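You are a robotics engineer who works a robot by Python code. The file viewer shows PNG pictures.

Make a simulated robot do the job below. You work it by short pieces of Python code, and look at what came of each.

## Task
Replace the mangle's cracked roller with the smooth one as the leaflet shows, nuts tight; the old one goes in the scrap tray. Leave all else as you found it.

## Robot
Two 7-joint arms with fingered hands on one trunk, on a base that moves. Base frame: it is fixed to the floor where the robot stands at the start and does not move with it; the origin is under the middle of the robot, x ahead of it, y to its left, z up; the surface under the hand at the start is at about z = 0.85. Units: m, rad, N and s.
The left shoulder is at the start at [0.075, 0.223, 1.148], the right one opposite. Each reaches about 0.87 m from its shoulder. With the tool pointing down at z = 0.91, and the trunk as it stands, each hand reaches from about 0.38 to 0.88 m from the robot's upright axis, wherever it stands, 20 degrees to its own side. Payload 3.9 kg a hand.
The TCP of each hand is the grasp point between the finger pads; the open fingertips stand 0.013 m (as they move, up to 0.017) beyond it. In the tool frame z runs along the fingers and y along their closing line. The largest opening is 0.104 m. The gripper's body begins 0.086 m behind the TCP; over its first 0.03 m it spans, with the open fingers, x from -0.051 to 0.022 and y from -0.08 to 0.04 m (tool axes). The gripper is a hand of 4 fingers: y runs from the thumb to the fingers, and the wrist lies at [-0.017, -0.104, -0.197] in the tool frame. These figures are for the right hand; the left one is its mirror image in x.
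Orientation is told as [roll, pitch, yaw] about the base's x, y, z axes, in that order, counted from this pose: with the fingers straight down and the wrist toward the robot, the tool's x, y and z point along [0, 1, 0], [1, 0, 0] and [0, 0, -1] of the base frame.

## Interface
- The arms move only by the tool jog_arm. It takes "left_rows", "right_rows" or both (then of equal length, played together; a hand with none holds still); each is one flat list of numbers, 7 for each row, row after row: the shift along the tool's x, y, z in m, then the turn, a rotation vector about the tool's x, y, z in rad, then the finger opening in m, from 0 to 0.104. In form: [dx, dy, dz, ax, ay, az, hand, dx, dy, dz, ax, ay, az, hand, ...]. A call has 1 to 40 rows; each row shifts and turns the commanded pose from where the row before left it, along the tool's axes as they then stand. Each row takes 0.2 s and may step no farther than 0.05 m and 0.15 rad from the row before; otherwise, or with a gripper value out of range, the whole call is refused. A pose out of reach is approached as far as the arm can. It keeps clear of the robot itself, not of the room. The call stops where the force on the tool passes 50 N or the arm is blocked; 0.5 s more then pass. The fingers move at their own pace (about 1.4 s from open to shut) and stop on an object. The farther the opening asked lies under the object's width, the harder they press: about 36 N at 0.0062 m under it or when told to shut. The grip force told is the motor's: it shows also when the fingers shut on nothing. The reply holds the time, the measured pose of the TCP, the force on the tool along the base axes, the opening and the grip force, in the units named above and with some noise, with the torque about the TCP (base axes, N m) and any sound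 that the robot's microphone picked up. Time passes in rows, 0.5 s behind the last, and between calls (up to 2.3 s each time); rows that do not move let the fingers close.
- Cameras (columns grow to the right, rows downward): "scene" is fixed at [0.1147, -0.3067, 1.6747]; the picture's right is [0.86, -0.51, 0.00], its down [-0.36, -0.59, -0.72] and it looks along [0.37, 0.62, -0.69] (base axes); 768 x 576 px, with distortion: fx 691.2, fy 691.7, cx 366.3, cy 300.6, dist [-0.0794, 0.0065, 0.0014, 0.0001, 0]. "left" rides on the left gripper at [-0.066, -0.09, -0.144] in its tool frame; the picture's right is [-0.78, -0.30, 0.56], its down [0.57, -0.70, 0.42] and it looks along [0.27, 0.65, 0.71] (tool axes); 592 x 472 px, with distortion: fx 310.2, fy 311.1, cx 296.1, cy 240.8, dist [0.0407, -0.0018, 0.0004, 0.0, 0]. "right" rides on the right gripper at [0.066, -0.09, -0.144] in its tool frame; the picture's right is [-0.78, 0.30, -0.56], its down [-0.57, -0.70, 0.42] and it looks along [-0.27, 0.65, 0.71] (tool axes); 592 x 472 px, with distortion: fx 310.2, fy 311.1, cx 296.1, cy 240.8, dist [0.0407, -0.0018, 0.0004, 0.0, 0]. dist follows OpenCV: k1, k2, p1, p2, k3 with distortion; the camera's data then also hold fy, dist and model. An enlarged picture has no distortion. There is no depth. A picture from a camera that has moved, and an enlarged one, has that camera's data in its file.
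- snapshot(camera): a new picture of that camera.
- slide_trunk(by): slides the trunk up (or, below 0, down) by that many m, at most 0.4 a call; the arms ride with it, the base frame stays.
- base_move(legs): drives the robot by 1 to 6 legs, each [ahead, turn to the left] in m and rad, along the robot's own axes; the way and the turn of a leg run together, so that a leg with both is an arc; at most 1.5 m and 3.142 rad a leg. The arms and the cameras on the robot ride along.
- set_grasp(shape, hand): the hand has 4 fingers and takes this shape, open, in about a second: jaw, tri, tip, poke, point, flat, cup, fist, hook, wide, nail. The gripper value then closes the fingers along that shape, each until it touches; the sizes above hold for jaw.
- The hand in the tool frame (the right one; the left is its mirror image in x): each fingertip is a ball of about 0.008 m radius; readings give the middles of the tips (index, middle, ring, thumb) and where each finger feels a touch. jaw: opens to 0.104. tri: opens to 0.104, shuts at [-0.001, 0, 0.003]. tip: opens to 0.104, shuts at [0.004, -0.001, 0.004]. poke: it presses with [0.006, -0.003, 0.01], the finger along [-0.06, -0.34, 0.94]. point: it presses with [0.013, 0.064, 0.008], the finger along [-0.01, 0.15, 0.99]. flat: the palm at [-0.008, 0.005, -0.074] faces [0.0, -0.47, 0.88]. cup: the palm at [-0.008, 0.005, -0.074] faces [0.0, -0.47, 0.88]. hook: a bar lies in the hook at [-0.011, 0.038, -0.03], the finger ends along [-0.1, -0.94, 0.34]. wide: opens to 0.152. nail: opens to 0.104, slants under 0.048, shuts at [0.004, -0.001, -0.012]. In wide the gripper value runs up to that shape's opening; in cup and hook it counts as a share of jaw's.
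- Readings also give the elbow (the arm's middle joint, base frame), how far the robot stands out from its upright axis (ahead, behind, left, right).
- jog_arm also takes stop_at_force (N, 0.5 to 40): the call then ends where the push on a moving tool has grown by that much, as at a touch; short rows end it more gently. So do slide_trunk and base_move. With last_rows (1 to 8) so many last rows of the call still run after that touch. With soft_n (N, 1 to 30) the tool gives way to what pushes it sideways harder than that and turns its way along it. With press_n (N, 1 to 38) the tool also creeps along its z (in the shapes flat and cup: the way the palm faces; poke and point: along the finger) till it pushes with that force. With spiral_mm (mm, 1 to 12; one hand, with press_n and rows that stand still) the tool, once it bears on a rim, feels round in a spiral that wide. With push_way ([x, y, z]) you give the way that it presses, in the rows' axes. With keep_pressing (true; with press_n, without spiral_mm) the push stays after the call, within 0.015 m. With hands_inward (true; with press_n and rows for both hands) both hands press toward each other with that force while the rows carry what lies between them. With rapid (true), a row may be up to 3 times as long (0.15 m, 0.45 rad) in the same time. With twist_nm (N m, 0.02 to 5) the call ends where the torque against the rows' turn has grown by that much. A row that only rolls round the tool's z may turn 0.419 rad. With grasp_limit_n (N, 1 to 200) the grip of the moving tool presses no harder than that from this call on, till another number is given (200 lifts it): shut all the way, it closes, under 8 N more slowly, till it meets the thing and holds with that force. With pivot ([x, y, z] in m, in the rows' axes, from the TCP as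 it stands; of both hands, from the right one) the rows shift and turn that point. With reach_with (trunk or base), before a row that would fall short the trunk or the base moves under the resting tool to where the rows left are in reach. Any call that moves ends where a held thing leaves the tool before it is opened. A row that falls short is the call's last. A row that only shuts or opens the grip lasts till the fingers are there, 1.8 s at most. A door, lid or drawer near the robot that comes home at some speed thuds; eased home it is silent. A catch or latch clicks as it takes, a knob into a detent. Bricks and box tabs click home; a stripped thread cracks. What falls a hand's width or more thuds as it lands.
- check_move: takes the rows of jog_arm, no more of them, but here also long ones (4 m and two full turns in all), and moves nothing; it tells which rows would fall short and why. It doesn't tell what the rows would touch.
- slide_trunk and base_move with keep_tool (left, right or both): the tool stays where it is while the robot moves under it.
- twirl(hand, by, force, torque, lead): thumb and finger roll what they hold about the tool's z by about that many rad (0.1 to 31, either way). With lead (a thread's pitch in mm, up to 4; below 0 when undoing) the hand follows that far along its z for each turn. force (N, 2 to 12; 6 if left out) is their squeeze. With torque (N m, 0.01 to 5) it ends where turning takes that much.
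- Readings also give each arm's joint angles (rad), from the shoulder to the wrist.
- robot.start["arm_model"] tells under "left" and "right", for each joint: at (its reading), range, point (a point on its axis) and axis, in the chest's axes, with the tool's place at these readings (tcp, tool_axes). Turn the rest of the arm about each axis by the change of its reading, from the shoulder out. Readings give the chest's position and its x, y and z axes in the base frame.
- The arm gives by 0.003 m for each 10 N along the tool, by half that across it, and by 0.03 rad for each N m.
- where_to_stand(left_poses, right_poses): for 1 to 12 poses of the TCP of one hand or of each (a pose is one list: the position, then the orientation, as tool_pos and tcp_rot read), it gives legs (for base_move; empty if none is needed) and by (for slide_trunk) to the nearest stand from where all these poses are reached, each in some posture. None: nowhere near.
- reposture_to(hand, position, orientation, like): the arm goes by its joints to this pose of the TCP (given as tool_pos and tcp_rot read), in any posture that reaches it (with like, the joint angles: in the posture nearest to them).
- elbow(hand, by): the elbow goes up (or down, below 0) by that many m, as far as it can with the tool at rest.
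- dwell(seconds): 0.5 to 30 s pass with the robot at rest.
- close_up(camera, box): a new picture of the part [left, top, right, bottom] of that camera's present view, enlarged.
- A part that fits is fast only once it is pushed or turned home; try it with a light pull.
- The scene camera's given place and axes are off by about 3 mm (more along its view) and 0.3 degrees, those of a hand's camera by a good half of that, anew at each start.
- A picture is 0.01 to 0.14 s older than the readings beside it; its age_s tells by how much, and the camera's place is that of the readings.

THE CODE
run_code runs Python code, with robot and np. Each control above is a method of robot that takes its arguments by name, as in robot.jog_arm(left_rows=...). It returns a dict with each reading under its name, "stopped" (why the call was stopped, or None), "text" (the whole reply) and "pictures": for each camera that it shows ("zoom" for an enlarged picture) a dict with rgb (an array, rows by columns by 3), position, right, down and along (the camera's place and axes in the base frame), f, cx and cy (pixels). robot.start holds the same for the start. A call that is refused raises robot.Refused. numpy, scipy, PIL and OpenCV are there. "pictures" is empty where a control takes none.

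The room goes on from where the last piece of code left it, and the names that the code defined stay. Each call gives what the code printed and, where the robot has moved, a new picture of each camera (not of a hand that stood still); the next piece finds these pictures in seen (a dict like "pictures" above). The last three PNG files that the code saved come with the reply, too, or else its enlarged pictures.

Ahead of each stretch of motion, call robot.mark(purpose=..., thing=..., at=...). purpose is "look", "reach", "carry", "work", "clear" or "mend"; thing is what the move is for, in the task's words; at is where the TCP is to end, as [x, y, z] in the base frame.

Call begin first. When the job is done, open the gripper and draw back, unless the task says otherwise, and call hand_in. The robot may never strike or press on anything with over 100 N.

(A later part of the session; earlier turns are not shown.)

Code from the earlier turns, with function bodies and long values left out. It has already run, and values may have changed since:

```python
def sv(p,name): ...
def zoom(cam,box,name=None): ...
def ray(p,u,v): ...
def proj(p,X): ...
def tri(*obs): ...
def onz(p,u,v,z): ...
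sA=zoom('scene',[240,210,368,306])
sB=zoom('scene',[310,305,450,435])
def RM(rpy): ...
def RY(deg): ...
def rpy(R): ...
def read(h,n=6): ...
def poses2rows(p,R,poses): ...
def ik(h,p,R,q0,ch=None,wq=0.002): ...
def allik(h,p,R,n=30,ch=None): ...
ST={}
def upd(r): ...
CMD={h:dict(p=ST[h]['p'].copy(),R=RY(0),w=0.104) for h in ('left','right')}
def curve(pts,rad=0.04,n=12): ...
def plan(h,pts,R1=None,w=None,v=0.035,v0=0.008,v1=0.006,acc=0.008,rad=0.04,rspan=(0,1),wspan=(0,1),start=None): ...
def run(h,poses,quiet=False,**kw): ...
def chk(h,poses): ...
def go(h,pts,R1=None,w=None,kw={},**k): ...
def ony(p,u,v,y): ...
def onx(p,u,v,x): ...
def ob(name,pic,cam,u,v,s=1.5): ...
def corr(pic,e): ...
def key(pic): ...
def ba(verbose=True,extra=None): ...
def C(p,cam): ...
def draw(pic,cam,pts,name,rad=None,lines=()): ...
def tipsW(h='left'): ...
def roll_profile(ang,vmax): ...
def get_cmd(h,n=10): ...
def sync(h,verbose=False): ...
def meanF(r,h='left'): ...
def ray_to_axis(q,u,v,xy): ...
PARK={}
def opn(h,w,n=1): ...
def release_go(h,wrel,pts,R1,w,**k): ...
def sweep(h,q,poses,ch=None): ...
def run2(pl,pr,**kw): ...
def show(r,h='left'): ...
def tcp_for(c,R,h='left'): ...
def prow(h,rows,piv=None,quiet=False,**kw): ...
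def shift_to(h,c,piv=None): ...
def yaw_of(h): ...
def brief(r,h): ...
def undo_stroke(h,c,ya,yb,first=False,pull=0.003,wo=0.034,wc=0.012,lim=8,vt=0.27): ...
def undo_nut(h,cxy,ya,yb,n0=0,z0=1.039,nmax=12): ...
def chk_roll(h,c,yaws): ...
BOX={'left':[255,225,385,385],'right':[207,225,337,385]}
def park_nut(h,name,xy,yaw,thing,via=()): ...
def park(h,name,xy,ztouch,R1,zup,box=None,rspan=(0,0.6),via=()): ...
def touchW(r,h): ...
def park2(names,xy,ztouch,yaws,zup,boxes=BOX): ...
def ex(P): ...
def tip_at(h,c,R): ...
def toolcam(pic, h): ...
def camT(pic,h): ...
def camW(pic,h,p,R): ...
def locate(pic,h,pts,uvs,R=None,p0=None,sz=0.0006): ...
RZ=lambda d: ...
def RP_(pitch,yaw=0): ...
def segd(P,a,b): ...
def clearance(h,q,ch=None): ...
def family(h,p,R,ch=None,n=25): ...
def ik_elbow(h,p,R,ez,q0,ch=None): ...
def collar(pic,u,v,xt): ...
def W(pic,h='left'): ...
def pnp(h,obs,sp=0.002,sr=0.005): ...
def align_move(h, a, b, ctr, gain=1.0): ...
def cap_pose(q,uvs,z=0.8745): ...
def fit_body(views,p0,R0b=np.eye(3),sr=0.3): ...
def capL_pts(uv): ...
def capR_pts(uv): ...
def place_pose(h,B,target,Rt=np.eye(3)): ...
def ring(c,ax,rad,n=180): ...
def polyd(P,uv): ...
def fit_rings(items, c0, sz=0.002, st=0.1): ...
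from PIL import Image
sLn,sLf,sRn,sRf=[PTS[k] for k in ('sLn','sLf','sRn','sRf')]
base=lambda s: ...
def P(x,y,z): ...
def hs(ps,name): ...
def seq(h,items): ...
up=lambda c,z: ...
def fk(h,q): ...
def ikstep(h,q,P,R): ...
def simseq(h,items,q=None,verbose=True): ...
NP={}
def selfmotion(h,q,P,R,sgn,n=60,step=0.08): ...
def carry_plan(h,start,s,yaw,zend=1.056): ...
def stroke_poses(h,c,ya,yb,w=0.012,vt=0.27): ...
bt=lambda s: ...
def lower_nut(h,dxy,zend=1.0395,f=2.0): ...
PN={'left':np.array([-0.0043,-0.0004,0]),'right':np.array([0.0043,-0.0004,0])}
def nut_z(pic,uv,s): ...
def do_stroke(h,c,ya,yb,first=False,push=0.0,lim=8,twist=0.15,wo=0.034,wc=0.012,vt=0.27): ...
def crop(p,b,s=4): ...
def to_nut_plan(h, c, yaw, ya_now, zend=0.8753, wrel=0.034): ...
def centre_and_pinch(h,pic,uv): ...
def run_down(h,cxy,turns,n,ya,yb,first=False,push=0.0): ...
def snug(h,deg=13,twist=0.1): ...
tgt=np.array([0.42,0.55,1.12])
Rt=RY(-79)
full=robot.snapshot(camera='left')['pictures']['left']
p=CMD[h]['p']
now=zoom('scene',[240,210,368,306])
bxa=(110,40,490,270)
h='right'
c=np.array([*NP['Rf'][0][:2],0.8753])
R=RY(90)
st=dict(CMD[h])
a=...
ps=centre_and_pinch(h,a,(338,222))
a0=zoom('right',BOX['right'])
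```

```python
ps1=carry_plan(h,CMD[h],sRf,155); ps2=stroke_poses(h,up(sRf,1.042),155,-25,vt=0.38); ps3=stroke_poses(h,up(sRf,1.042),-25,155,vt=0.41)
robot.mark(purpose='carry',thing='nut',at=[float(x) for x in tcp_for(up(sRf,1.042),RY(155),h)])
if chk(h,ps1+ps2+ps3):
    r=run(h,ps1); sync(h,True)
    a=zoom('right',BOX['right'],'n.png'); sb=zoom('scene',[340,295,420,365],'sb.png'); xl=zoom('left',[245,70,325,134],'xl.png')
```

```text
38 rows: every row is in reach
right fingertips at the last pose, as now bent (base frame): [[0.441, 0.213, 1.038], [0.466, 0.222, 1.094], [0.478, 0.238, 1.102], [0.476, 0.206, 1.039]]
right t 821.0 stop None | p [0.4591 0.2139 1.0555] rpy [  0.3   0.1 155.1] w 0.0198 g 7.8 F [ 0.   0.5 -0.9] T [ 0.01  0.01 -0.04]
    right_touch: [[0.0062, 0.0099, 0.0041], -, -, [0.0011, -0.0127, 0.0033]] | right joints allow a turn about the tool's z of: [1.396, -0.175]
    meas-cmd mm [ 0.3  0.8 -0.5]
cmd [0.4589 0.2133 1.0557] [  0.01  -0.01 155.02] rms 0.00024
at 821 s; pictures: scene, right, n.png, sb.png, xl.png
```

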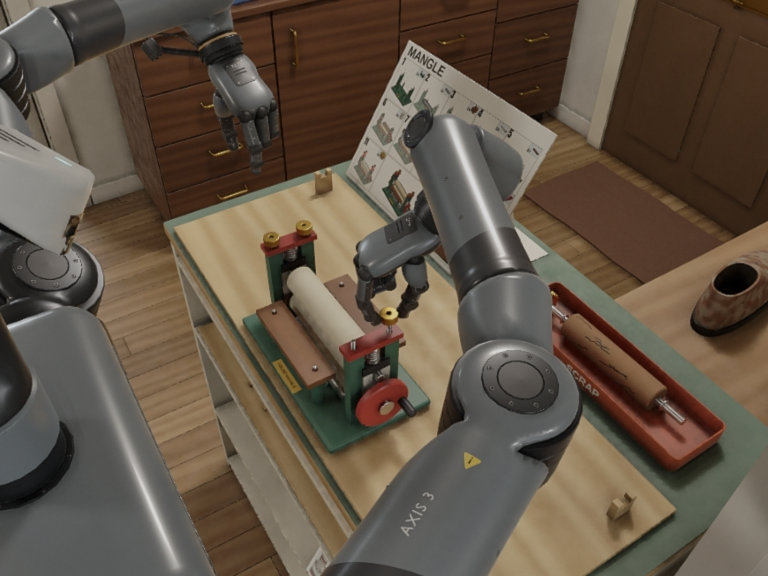

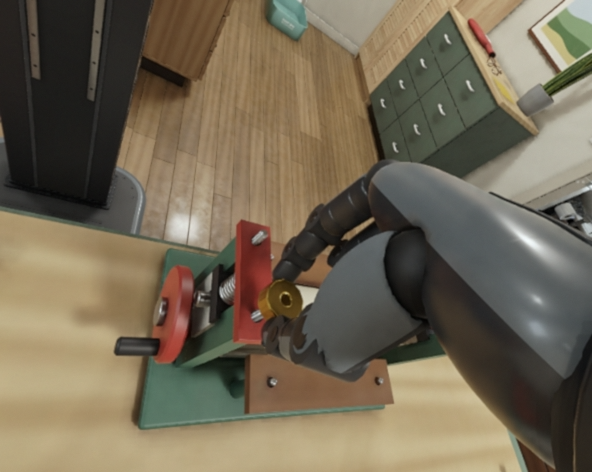

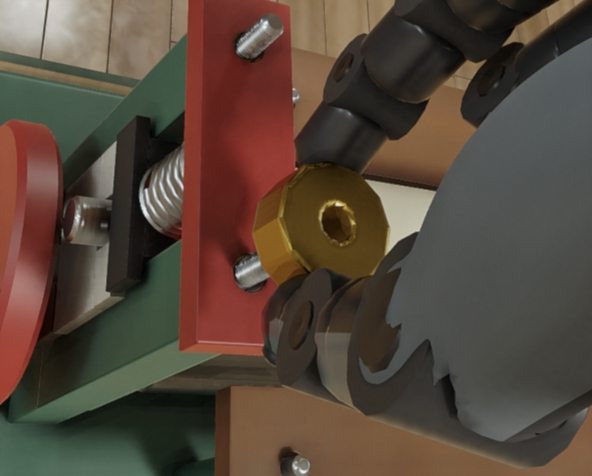

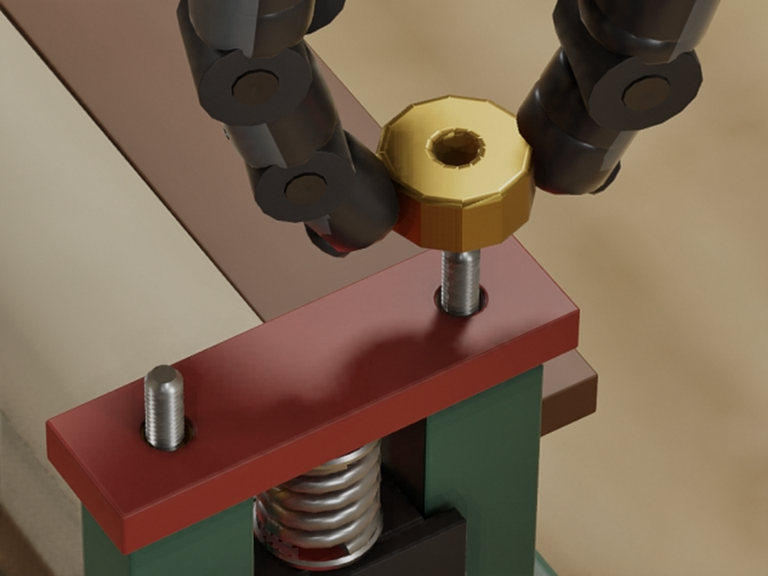

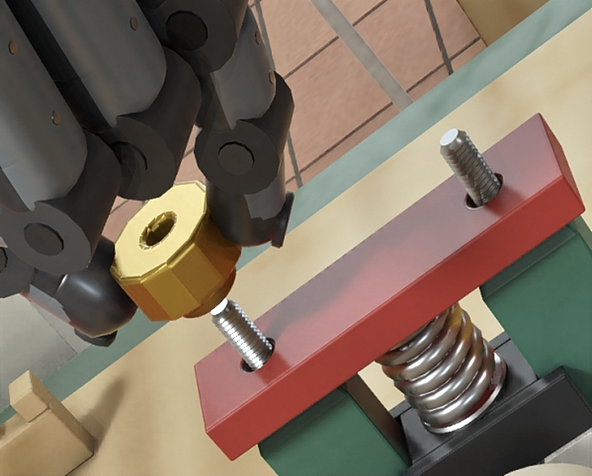

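```python
print(proj(C(sb,'scene'),[sRn,sRf]),proj(W(a,'right'),[sRn,bt(sRn),bt(sRf)]))
pR,RR=pnp('right',[(a,sRn,(274,22)),(a,bt(sRf),(246,274))])
pL,RL=pnp('left',[(xl,sRn,(449,136)),(xl,sRf,(219,307))])
X,e=tri((C(sb,'scene'),456,148),(camW(a,'right',pR,RR),337,222),(camW(xl,'left',pL,RL),158,229)); print((X-sRf)*1000,e)
print('hand only',(onz(camW(a,'right',pR,RR),337,222,X[2])-sRf)*1000,'scene only',(onz(C(sb,'scene'),456,148,X[2])-sRf)*1000)
print('stud by scene',(onz(C(sb,'scene'),163,374,1.0373)-sRn)*1000)
print('in tool',(RR.T@(X-pR)*1000).round(1))
```

```text
[[163.4415 372.7787]
 [461.7653 243.0452]] [[276.9219  19.2097]
 [247.5228  45.9387]
 [246.3516 270.3954]]
pnp d mm [-0.6  0.2  0.3] deg [-0.04  0.08 -0.14] res [ 0.7  0.1 -0.6 -0.1]
pnp d mm [ 0.3 -0.1 -0.9] deg [ 0.11 -0.06 -0.02] res [-0.1  0.4  0.2 -0.4]
[-0.9283  1.0534 20.4308] [0.0001, 0.0001, 0.0]
hand only [-0.9561  0.9783 20.4308] scene only [-0.8349  1.1533 20.4308]
stud by scene [-0.17   -0.1571 -0.0349]
in tool [ 3.6 -0.6 -1.8]
at 821 s; pictures: none, as the robot has not moved
```

```python
r=lower_nut('right',(0.0008,-0.0011),zend=1.040,f=2.8)
a=zoom('right',BOX['right'],'n.png'); sb=zoom('scene',[340,295,420,365],'sb.png'); print(CMD[h]['p'])
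```

```text
right t 823.4 stop None | p [0.4582 0.2111 1.0414] rpy [  0.2   0.  155.1] w 0.0197 g 7.8 F [-0.5  1.3  1.6] T [ 0.   -0.01  0.01]
    right_touch: [[0.0071, 0.0108, 0.0035], -, -, [0.0011, -0.0134, 0.0022]] | right joints allow a turn about the tool's z of: [1.222, -0.175]
    meas-cmd mm [-1.5 -1.1  0.2]
[0.4597 0.2122 1.0412]
at 823 s; pictures: scene, right, n.png, sb.png
```

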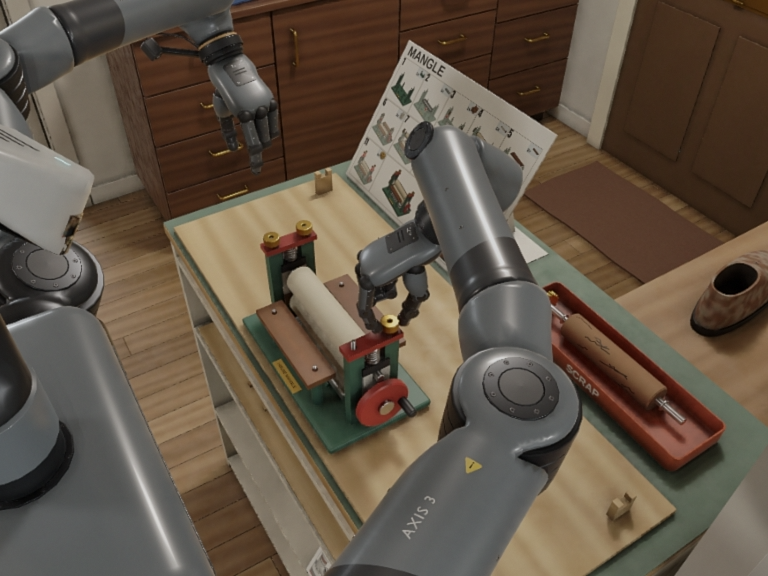

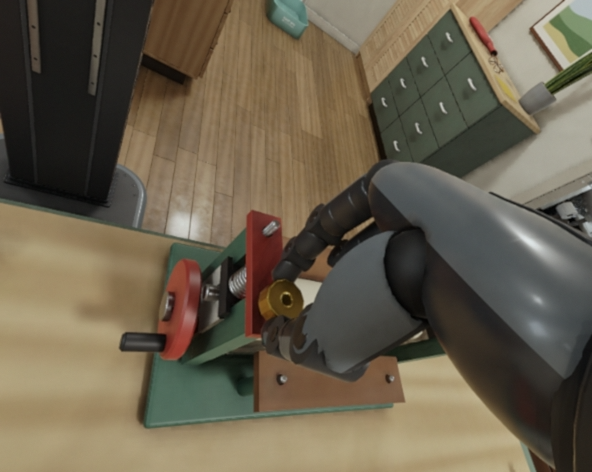

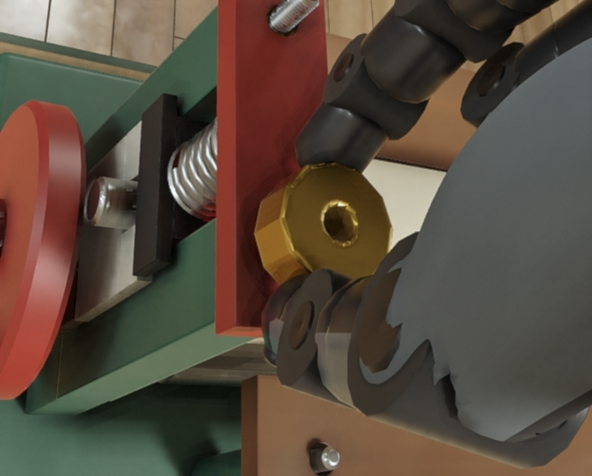

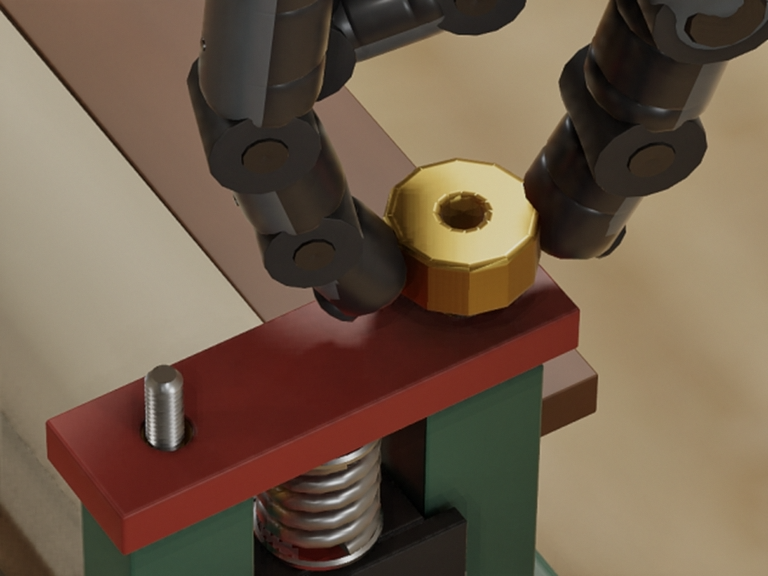

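```python
print(nut_z(sb,(463,211),sRf)); SB0=sb
PN['right']=np.array([0.004,-0.001,0])
cN=CMD[h]['p']+CMD[h]['R']@PN[h]; print(cN); cxy=cN[:2].copy()
robot.mark(purpose='work',thing='nut',at=[float(x) for x in CMD[h]['p']])
turns,r=run_down(h,cxy,0,3,155,-25,first=True,push=0.0006)
a=zoom('right',BOX['right'],'n.png'); sb=zoom('scene',[340,295,420,365]); hs([SB0,sb],'sb.png'); xl2=zoom('left',[245,70,325,134]); hs([xl,xl2],'xl.png')
```

```text
(np.float64(1.0445), 0.0)
[0.4589 0.2081 1.0412]
t 826.7 None F [0.05 1.41 0.03] T [-0.04 -0.03  0.02] w 0.0193 pinch [0.4584 0.2083 1.0404] yaw -25.0 [[0.0074, 0.0112, 0.0031], None, None, [0.002, -0.013, 0.0031]] []
t 835.3 None F [-0.15  1.24 -0.17] T [-0.04  0.01  0.02] w 0.0201 pinch [0.4589 0.2084 1.0405] yaw -25.0 [[0.0069, 0.0111, 0.0036], None, None, [0.0022, -0.0125, 0.0029]] []
t 843.7 None F [0.12 1.08 0.61] T [-0.01  0.01  0.02] w 0.0208 pinch [0.4589 0.208  1.0404] yaw -25.0 [[0.0063, 0.0102, 0.0038], None, None, [0.0024, -0.0135, 0.0022]] []
turns 1.5 [0.4589 0.2084]
at 844 s; pictures: scene, right, n.png, sb.png, xl.png
```

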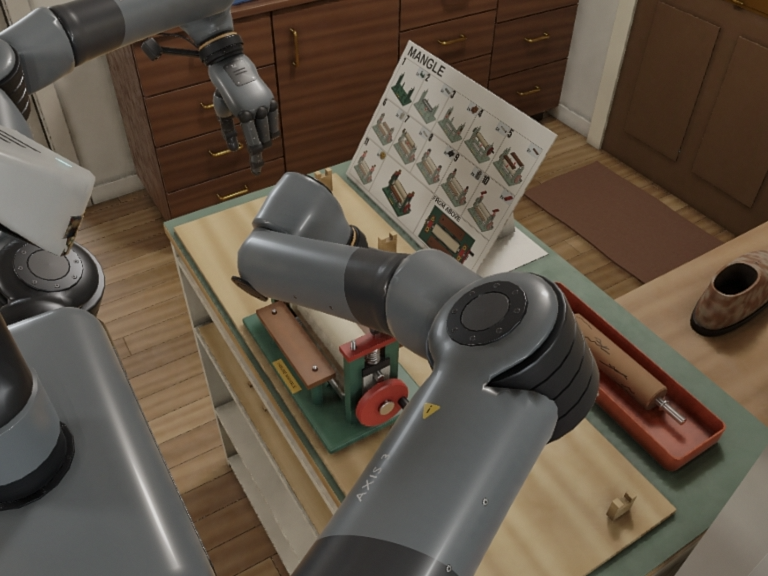

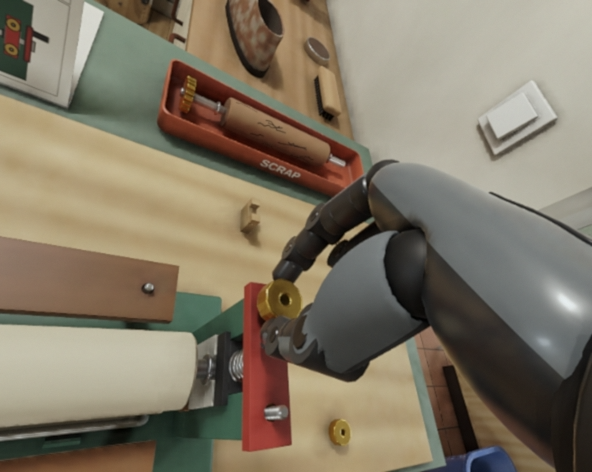

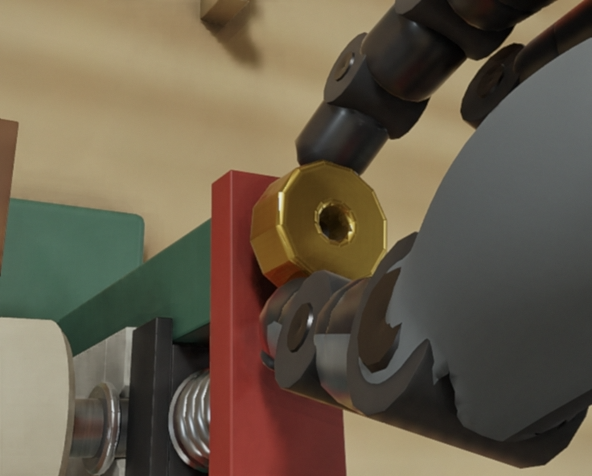

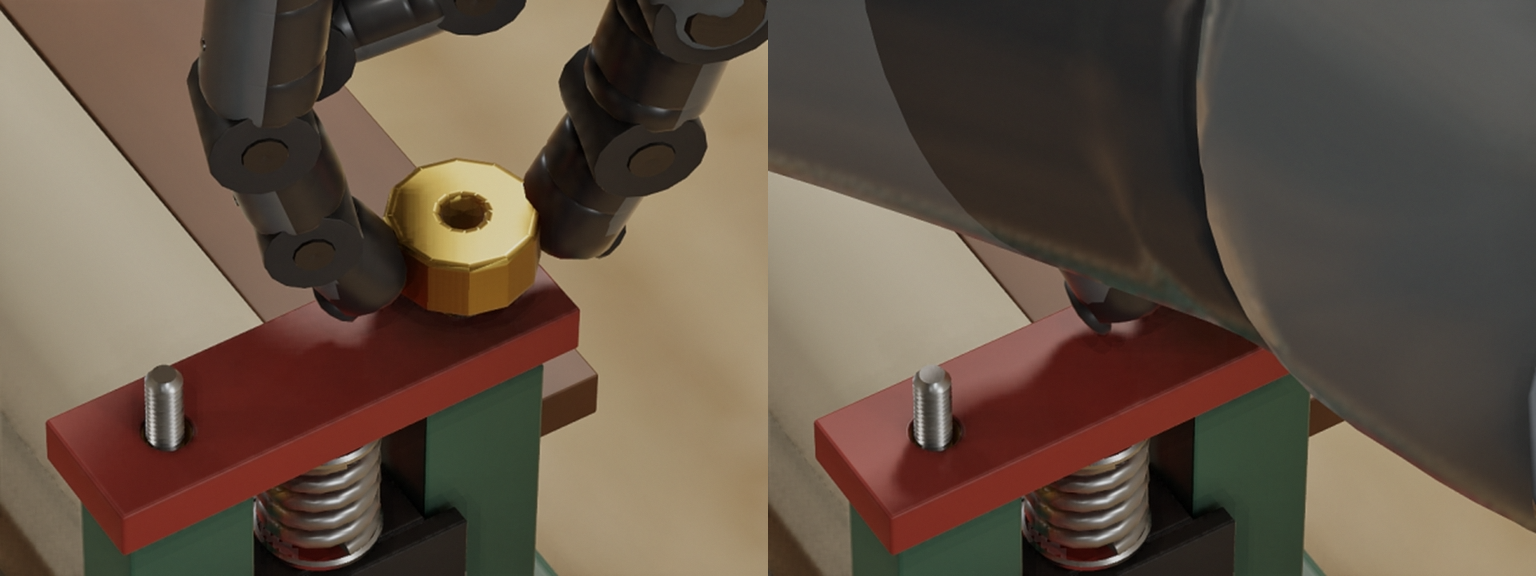

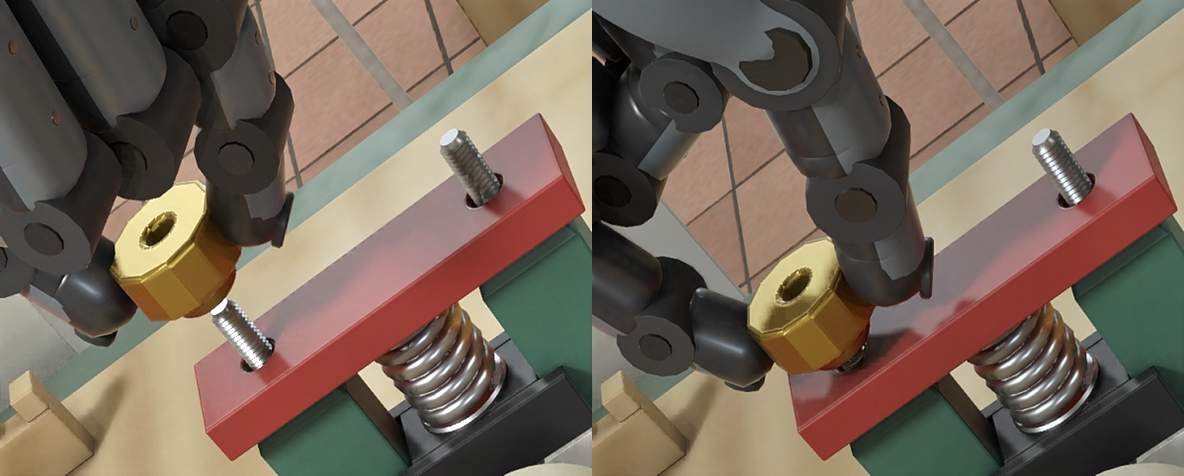

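```python
turns,r=run_down(h,cxy,turns,5,155,-25)
xl3=zoom('left',[245,70,325,134]); hs([xl2,xl3],'xl.png')
```

```text
t 851.6 None F [-0.3   2.55 -0.03] T [0.04 0.   0.03] w 0.0192 pinch [0.4584 0.2086 1.0402] yaw -25.0 [[0.0054, 0.0109, 0.0037], None, None, [0.0016, -0.0127, 0.0028]] []
t 859.9 None F [0.62 1.24 0.05] T [0.02 0.01 0.01] w 0.0207 pinch [0.4581 0.2093 1.0404] yaw -25.0 [[0.006, 0.0109, 0.0039], None, None, [0.0017, -0.0148, 0.0031]] []
t 868.0 None F [-0.6   0.84 -0.23] T [-0.01  0.04  0.07] w 0.0228 pinch [0.4583 0.2091 1.0399] yaw -25.0 [[0.0056, 0.011, 0.0043], None, None, [0.0021, -0.0142, 0.0021]] []
t 876.2 None F [-1.82  0.93 -0.03] T [0.   0.   0.03] w 0.0207 pinch [0.4579 0.2099 1.0388] yaw -25.0 [[0.0055, 0.0112, 0.0043], None, None, [0.0022, -0.0139, 0.0031]] []
t 884.1 None F [-0.04  1.06 -0.07] T [-0.03 -0.03  0.03] w 0.0228 pinch [0.4579 0.2098 1.0383] yaw -25.0 [[0.006, 0.0121, 0.0034], None, None, [0.0015, -0.0127, 0.002]] []
turns 4.0 [0.4588 0.2088]
at 884 s; pictures: scene, xl.png
```

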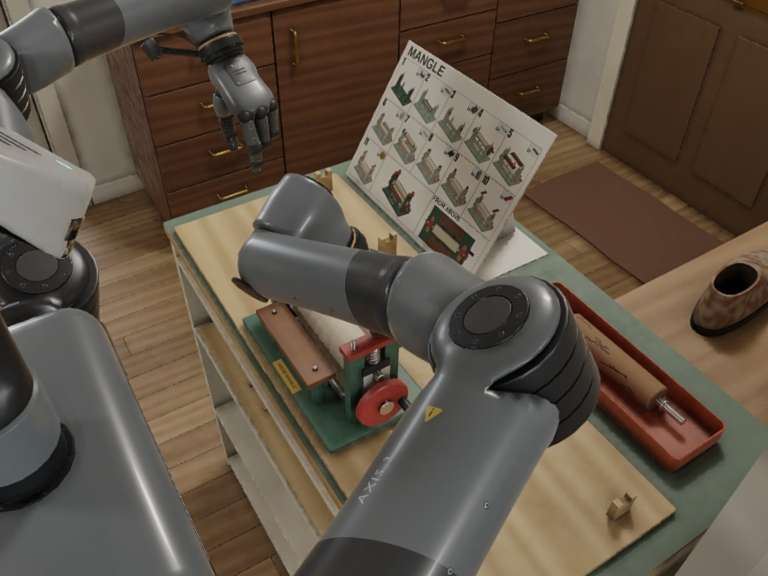

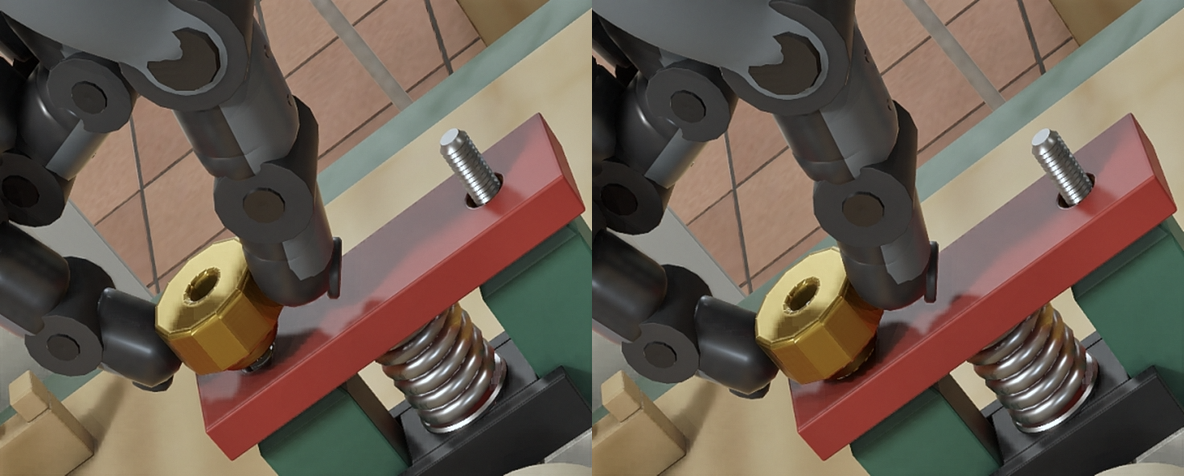

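```python
r=do_stroke(h,[*cxy,1.0382],155,-25,lim=20,twist=0.19,vt=0.145)
print([l for l in r['text'].split('\n') if 'stop' in l or 'sound' in l or 'hear' in l],yaw_of(h),CMD[h]['p'])
xl4=zoom('left',[245,70,325,134]); hs([xl3,xl4],'xl.png'); a=zoom('right',BOX['right'],'n.png')
```

```text
t 895.6 None F [  1.55 -14.06   0.76] T [-0.01 -0.03  0.08] w 0.0104 pinch [0.4603 0.2032 1.039 ] yaw -25.0 [[0.0078, 0.0058, 0.0042], None, None, [-0.0023, -0.0093, 0.0012]] []
[] -25.01429103687424 [0.4582 0.2048 1.0383]
at 896 s; pictures: scene, right, left, xl.png, n.png
```

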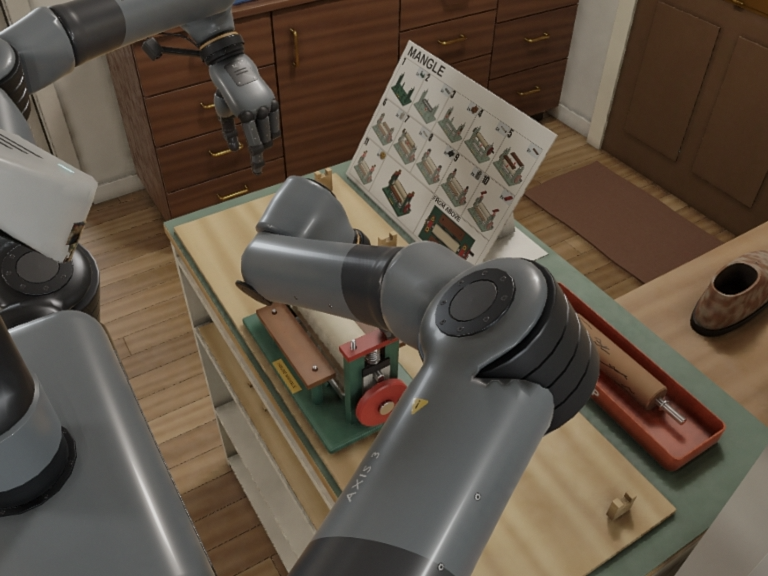

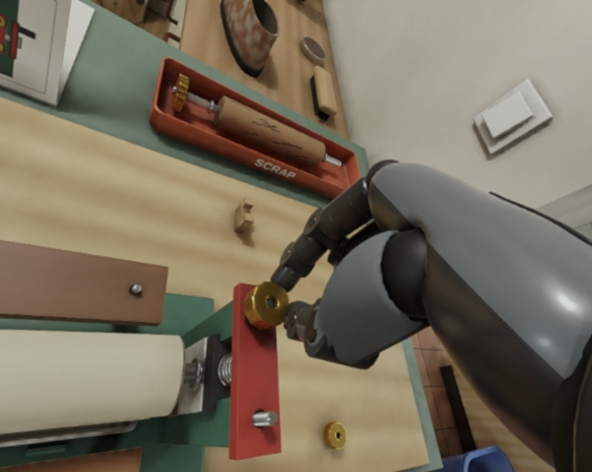

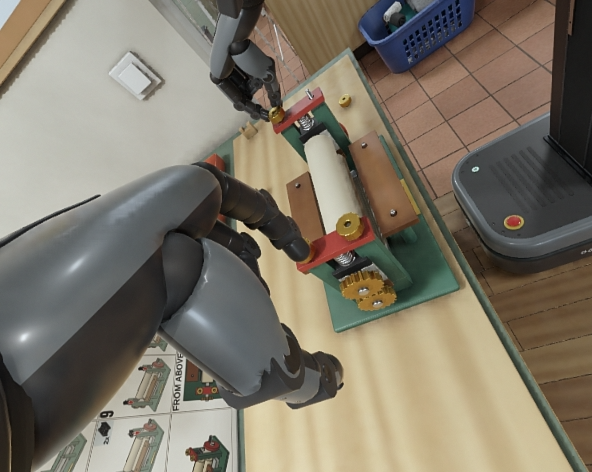

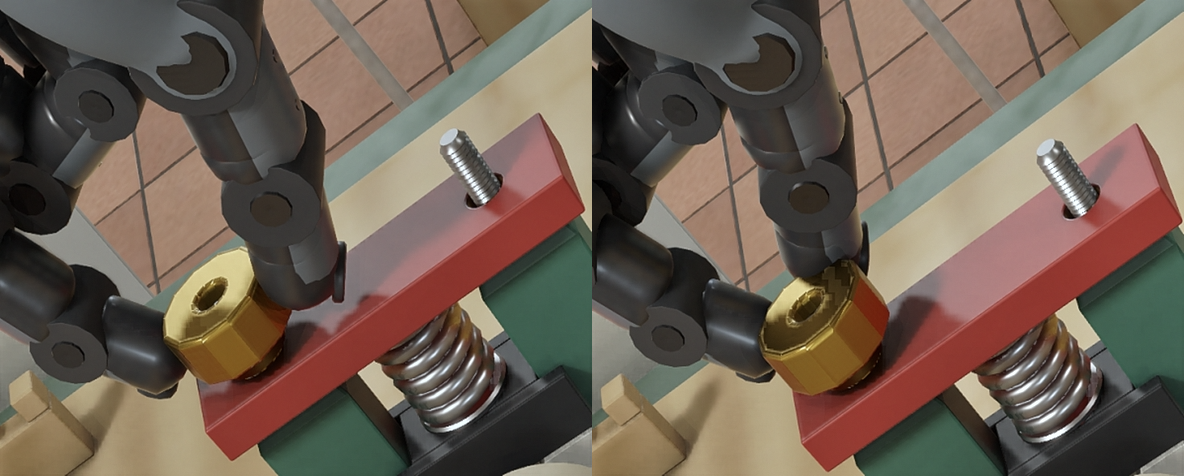

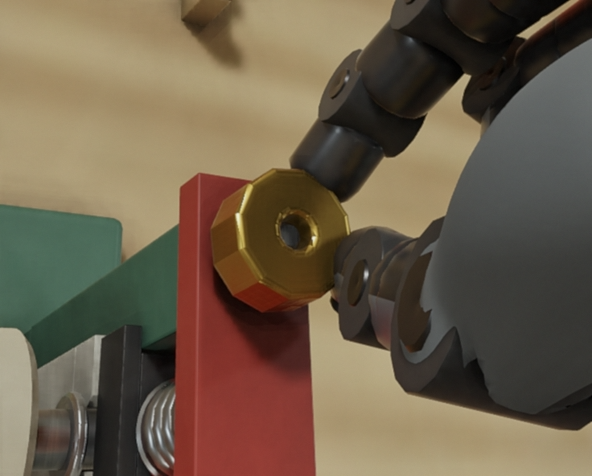

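```python
robot.mark(purpose='clear',thing='nut',at=[float(x) for x in CMD[h]['p']])
r=run(h,opn(h,0.034,2)); sync(h,True)
a=zoom('right',[252,272,312,327],'n.png'); xl4=zoom('left',[245,70,325,134]); hs([xl3,xl4],'xl.png')
Image.fromarray(crop(sB,(370,30,490,140),6)).save('orig.png')
```

```text
right t 898.1 stop None | p [0.4721 0.1853 1.0414] rpy [ -0.3  -1.3 -26.2] w 0.0396 g 0.0 F [ 15.3 -19.8   4.8] T [-0.05  0.03  0.19]
    right_mean force: [7.14, -12.48, 1.41] | right_touch: [-, -, -, [0.0038, -0.0251, 0.0056]] | right joints allow a turn about the tool's z of: [0.349, -1.745]
    meas-cmd mm [ 13.9 -19.5   3.1]
cmd [0.458  0.2048 1.0384] [ -0.01   0.02 -25.01] rms 0.00026
at 898 s; pictures: scene, right, n.png, xl.png, orig.png
```

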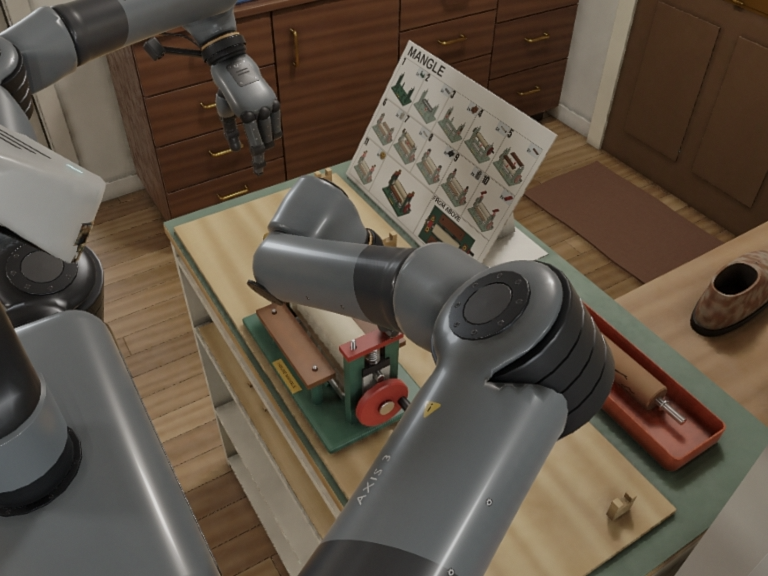

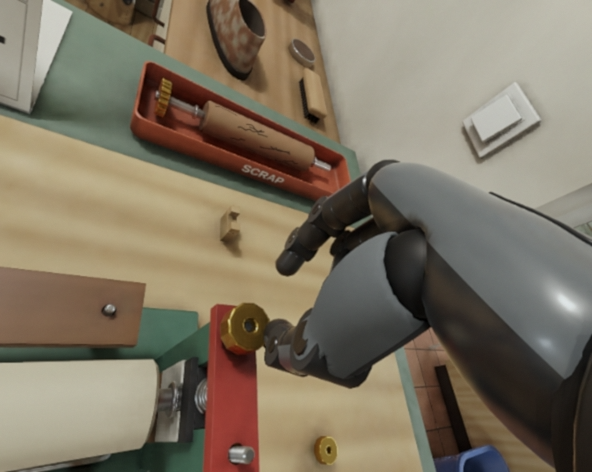

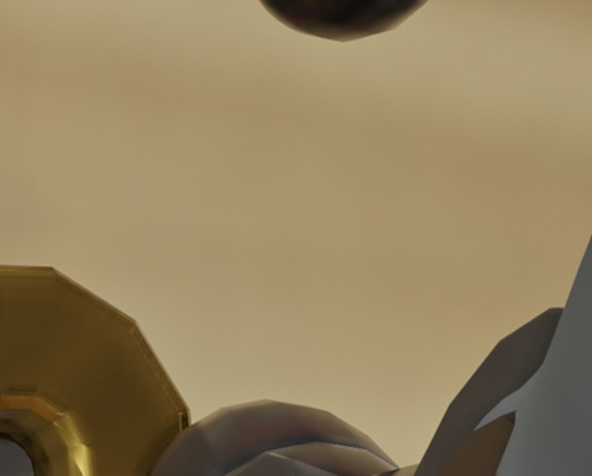

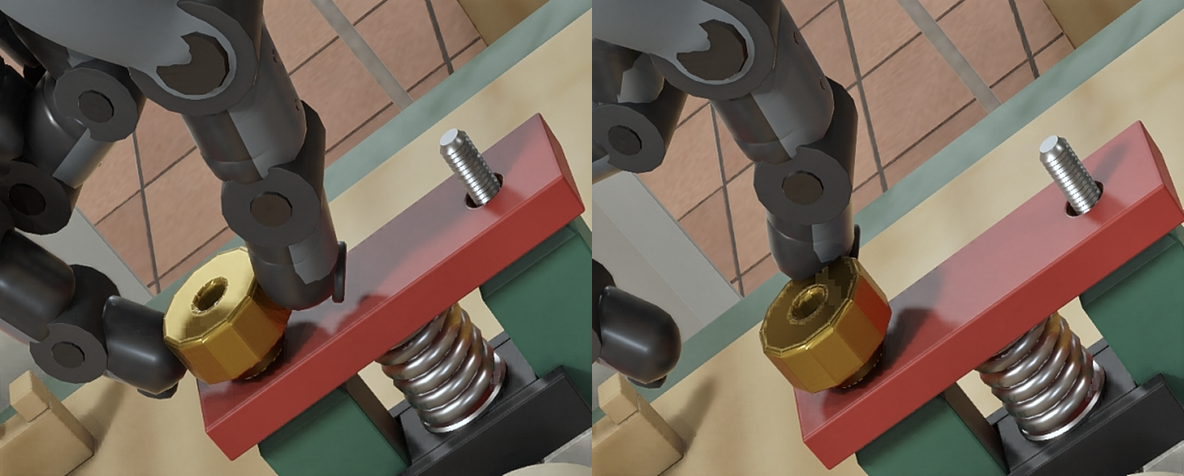

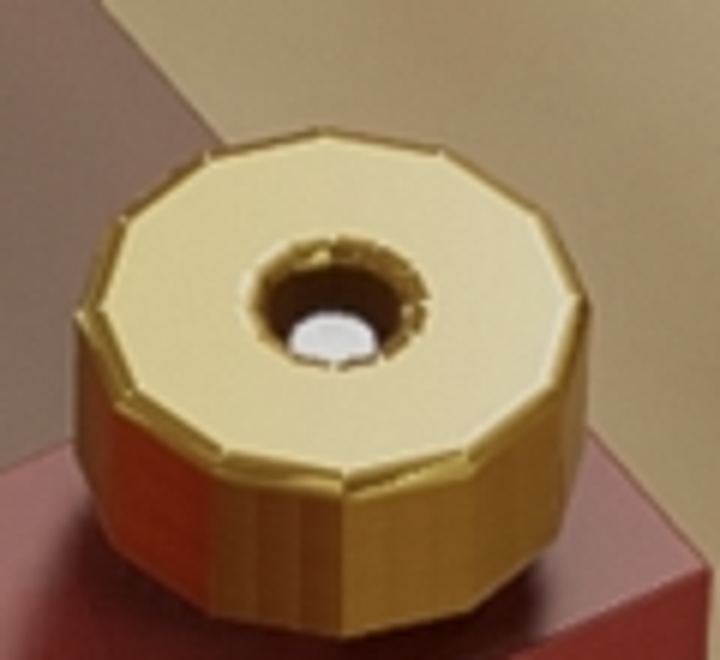

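```python
pa=ST[h]['p'].copy(); pc=CMD[h]['p'].copy(); R=CMD[h]['R'].copy(); d=pa-pc; d[2]=0; u=d/np.linalg.norm(d)
end=pa+u*0.008+np.array([0,0,0.022])
robot.mark(purpose='mend',thing='nut',at=[float(x) for x in end])
ps=[(pc+d*0.5+[0,0,0.001],R,0.034),(pc+d+u*0.003+[0,0,0.003],R,0.034),(pc+d+u*0.007+[0,0,0.008],R,0.034),(end-[0,0,0.007],R,0.034),(end,R,0.034)]
r=run(h,ps); sync(h,True)
xl4=zoom('left',[245,70,325,134]); hs([xl3,xl4],'xl.png')
```

```text
right t 899.6 stop None | p [0.4779 0.1776 1.0639] rpy [ -0.1   0.  -25.1] w 0.0367 g 0.0 F [0.1 0.3 0.8] T [-0.03 -0.02  0.03]
    right joints allow a turn about the tool's z of: [0.524, -3.491]
    meas-cmd mm [ 1.1 -1.2  0.5]
cmd [0.4769 0.1788 1.0634] [ -0.01   0.01 -25.02] rms 0.00026
at 900 s; pictures: scene, right, left, xl.png
```

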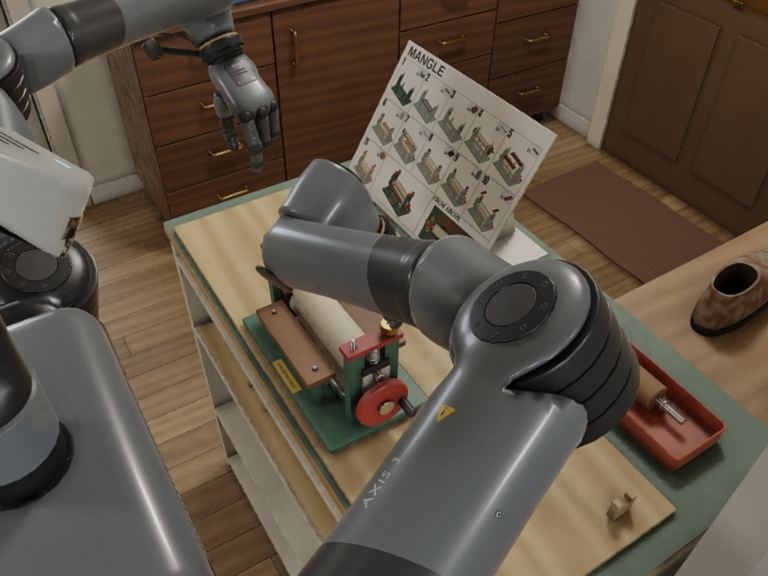

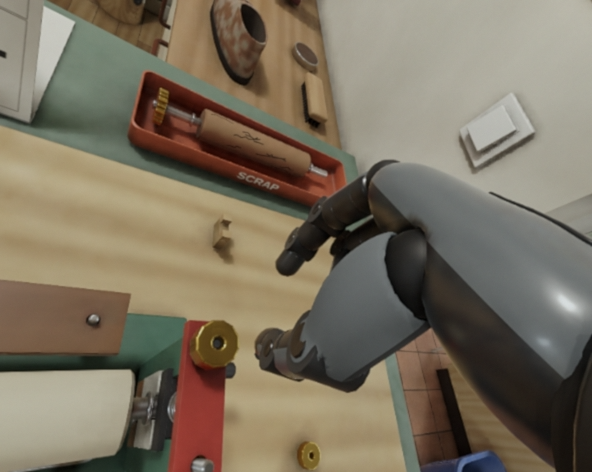

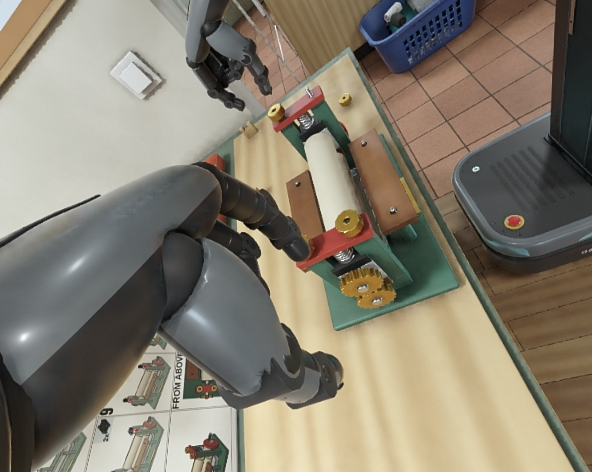

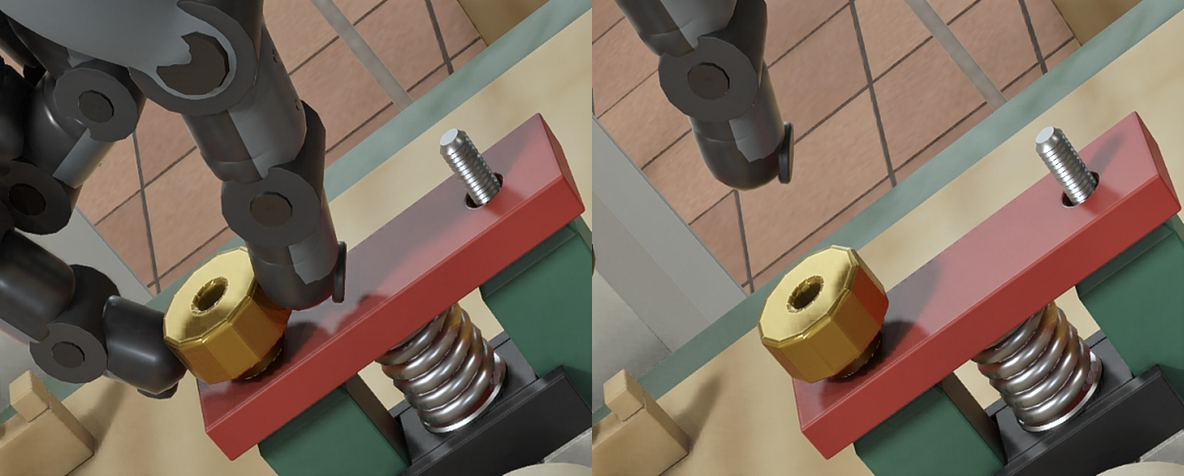

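```python
now=zoom('scene',[310,305,450,435]); bb=(370,30,490,140)
Image.fromarray(np.hstack([crop(sB,bb,6),crop(now,bb,6)])).save('cmp.png')
a=zoom('right',[180,312,250,375],'n.png')
```

```text
at 900 s; pictures: cmp.png, n.png
```

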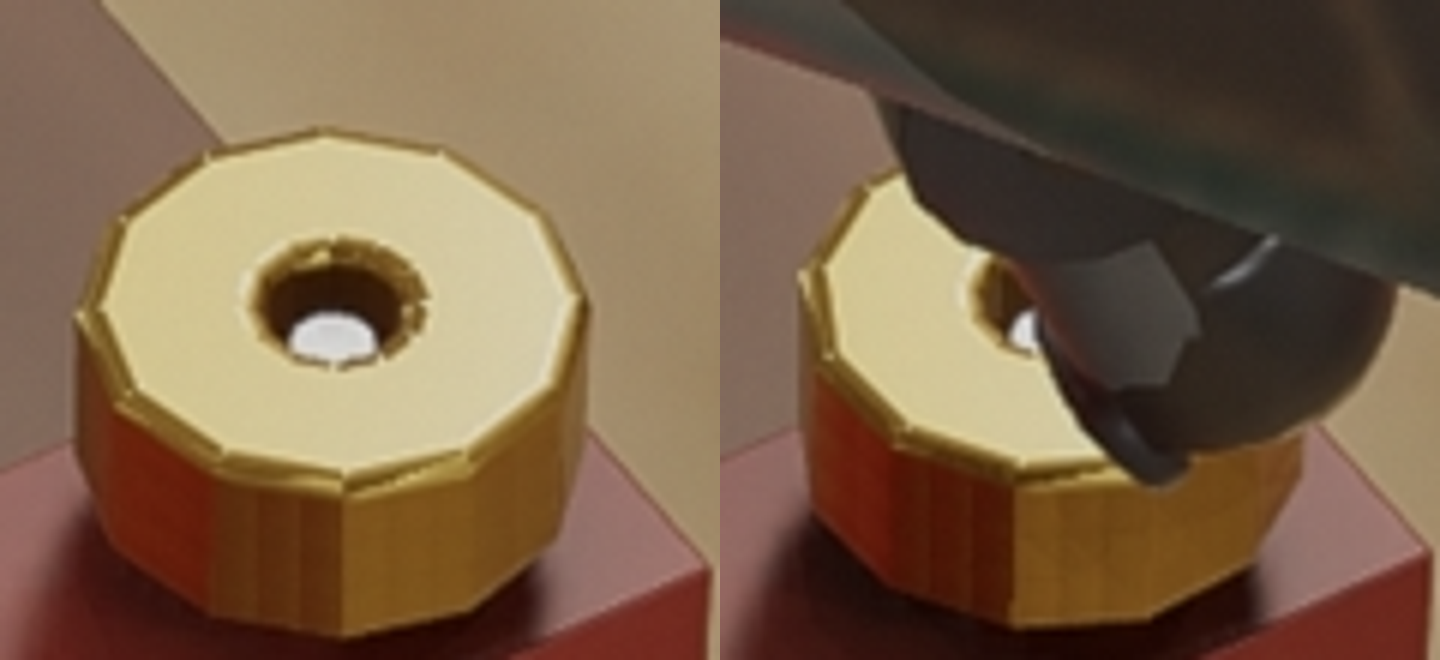

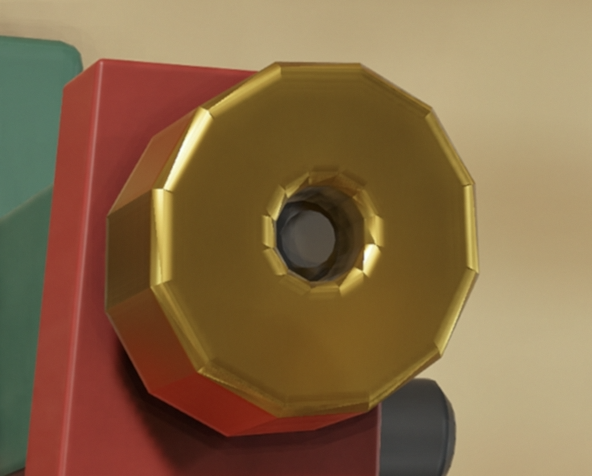

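```python
cF=np.array([0.4587,0.2087,1.0382]); yaw=135; R=RY(yaw); t=tcp_for(cF,R,h)
robot.mark(purpose='mend',thing='nut',at=[float(x) for x in t])
p0=CMD[h]['p']+CMD[h]['R']@PN[h]; ys=-25+np.degrees(np.cumsum(roll_profile(np.radians(yaw+25),0.145))); n=len(ys); ps=[]
for i,y in enumerate(ys):
    f=(i+1)/n; g=min(1,f/0.6); g=g*g*(3-2*g); k=np.clip((f-0.55)/0.45,0,1); k=k*k*(3-2*k)
    P=np.array([*(p0[:2]+(cF[:2]-p0[:2])*g),p0[2]+(cF[2]-p0[2])*k]); Rr=RY(y)
    ps.append((P-Rr@PN[h],Rr,0.034))
if chk(h,ps):
    r=run(h,ps); sync(h,True)
    a=zoom('right',BOX['right'],'n.png'); now=zoom('scene',[310,305,450,435]); Image.fromarray(np.hstack([crop(sB,bb,6),crop(now,bb,6)])).save('cmp.png')
```

```text
22 rows: every row is in reach
right fingertips at the last pose, as now bent (base frame): [[0.437, 0.223, 1.034], [0.471, 0.218, 1.084], [0.487, 0.228, 1.092], [0.479, 0.194, 1.035]]
right t 904.4 stop None | p [0.4591 0.2119 1.0392] rpy [ -0.2  -0.3 135. ] w 0.0367 g 0.0 F [-0.8  0.5  0.2] T [0.02 0.01 0.  ]
    right joints allow a turn about the tool's z of: [1.047, -0.524]
    meas-cmd mm [-1.7 -0.3  1. ]
cmd [0.4608 0.2122 1.038 ] [ -0.     0.01 134.98] rms 0.00027
at 904 s; pictures: scene, right, n.png, cmp.png
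```

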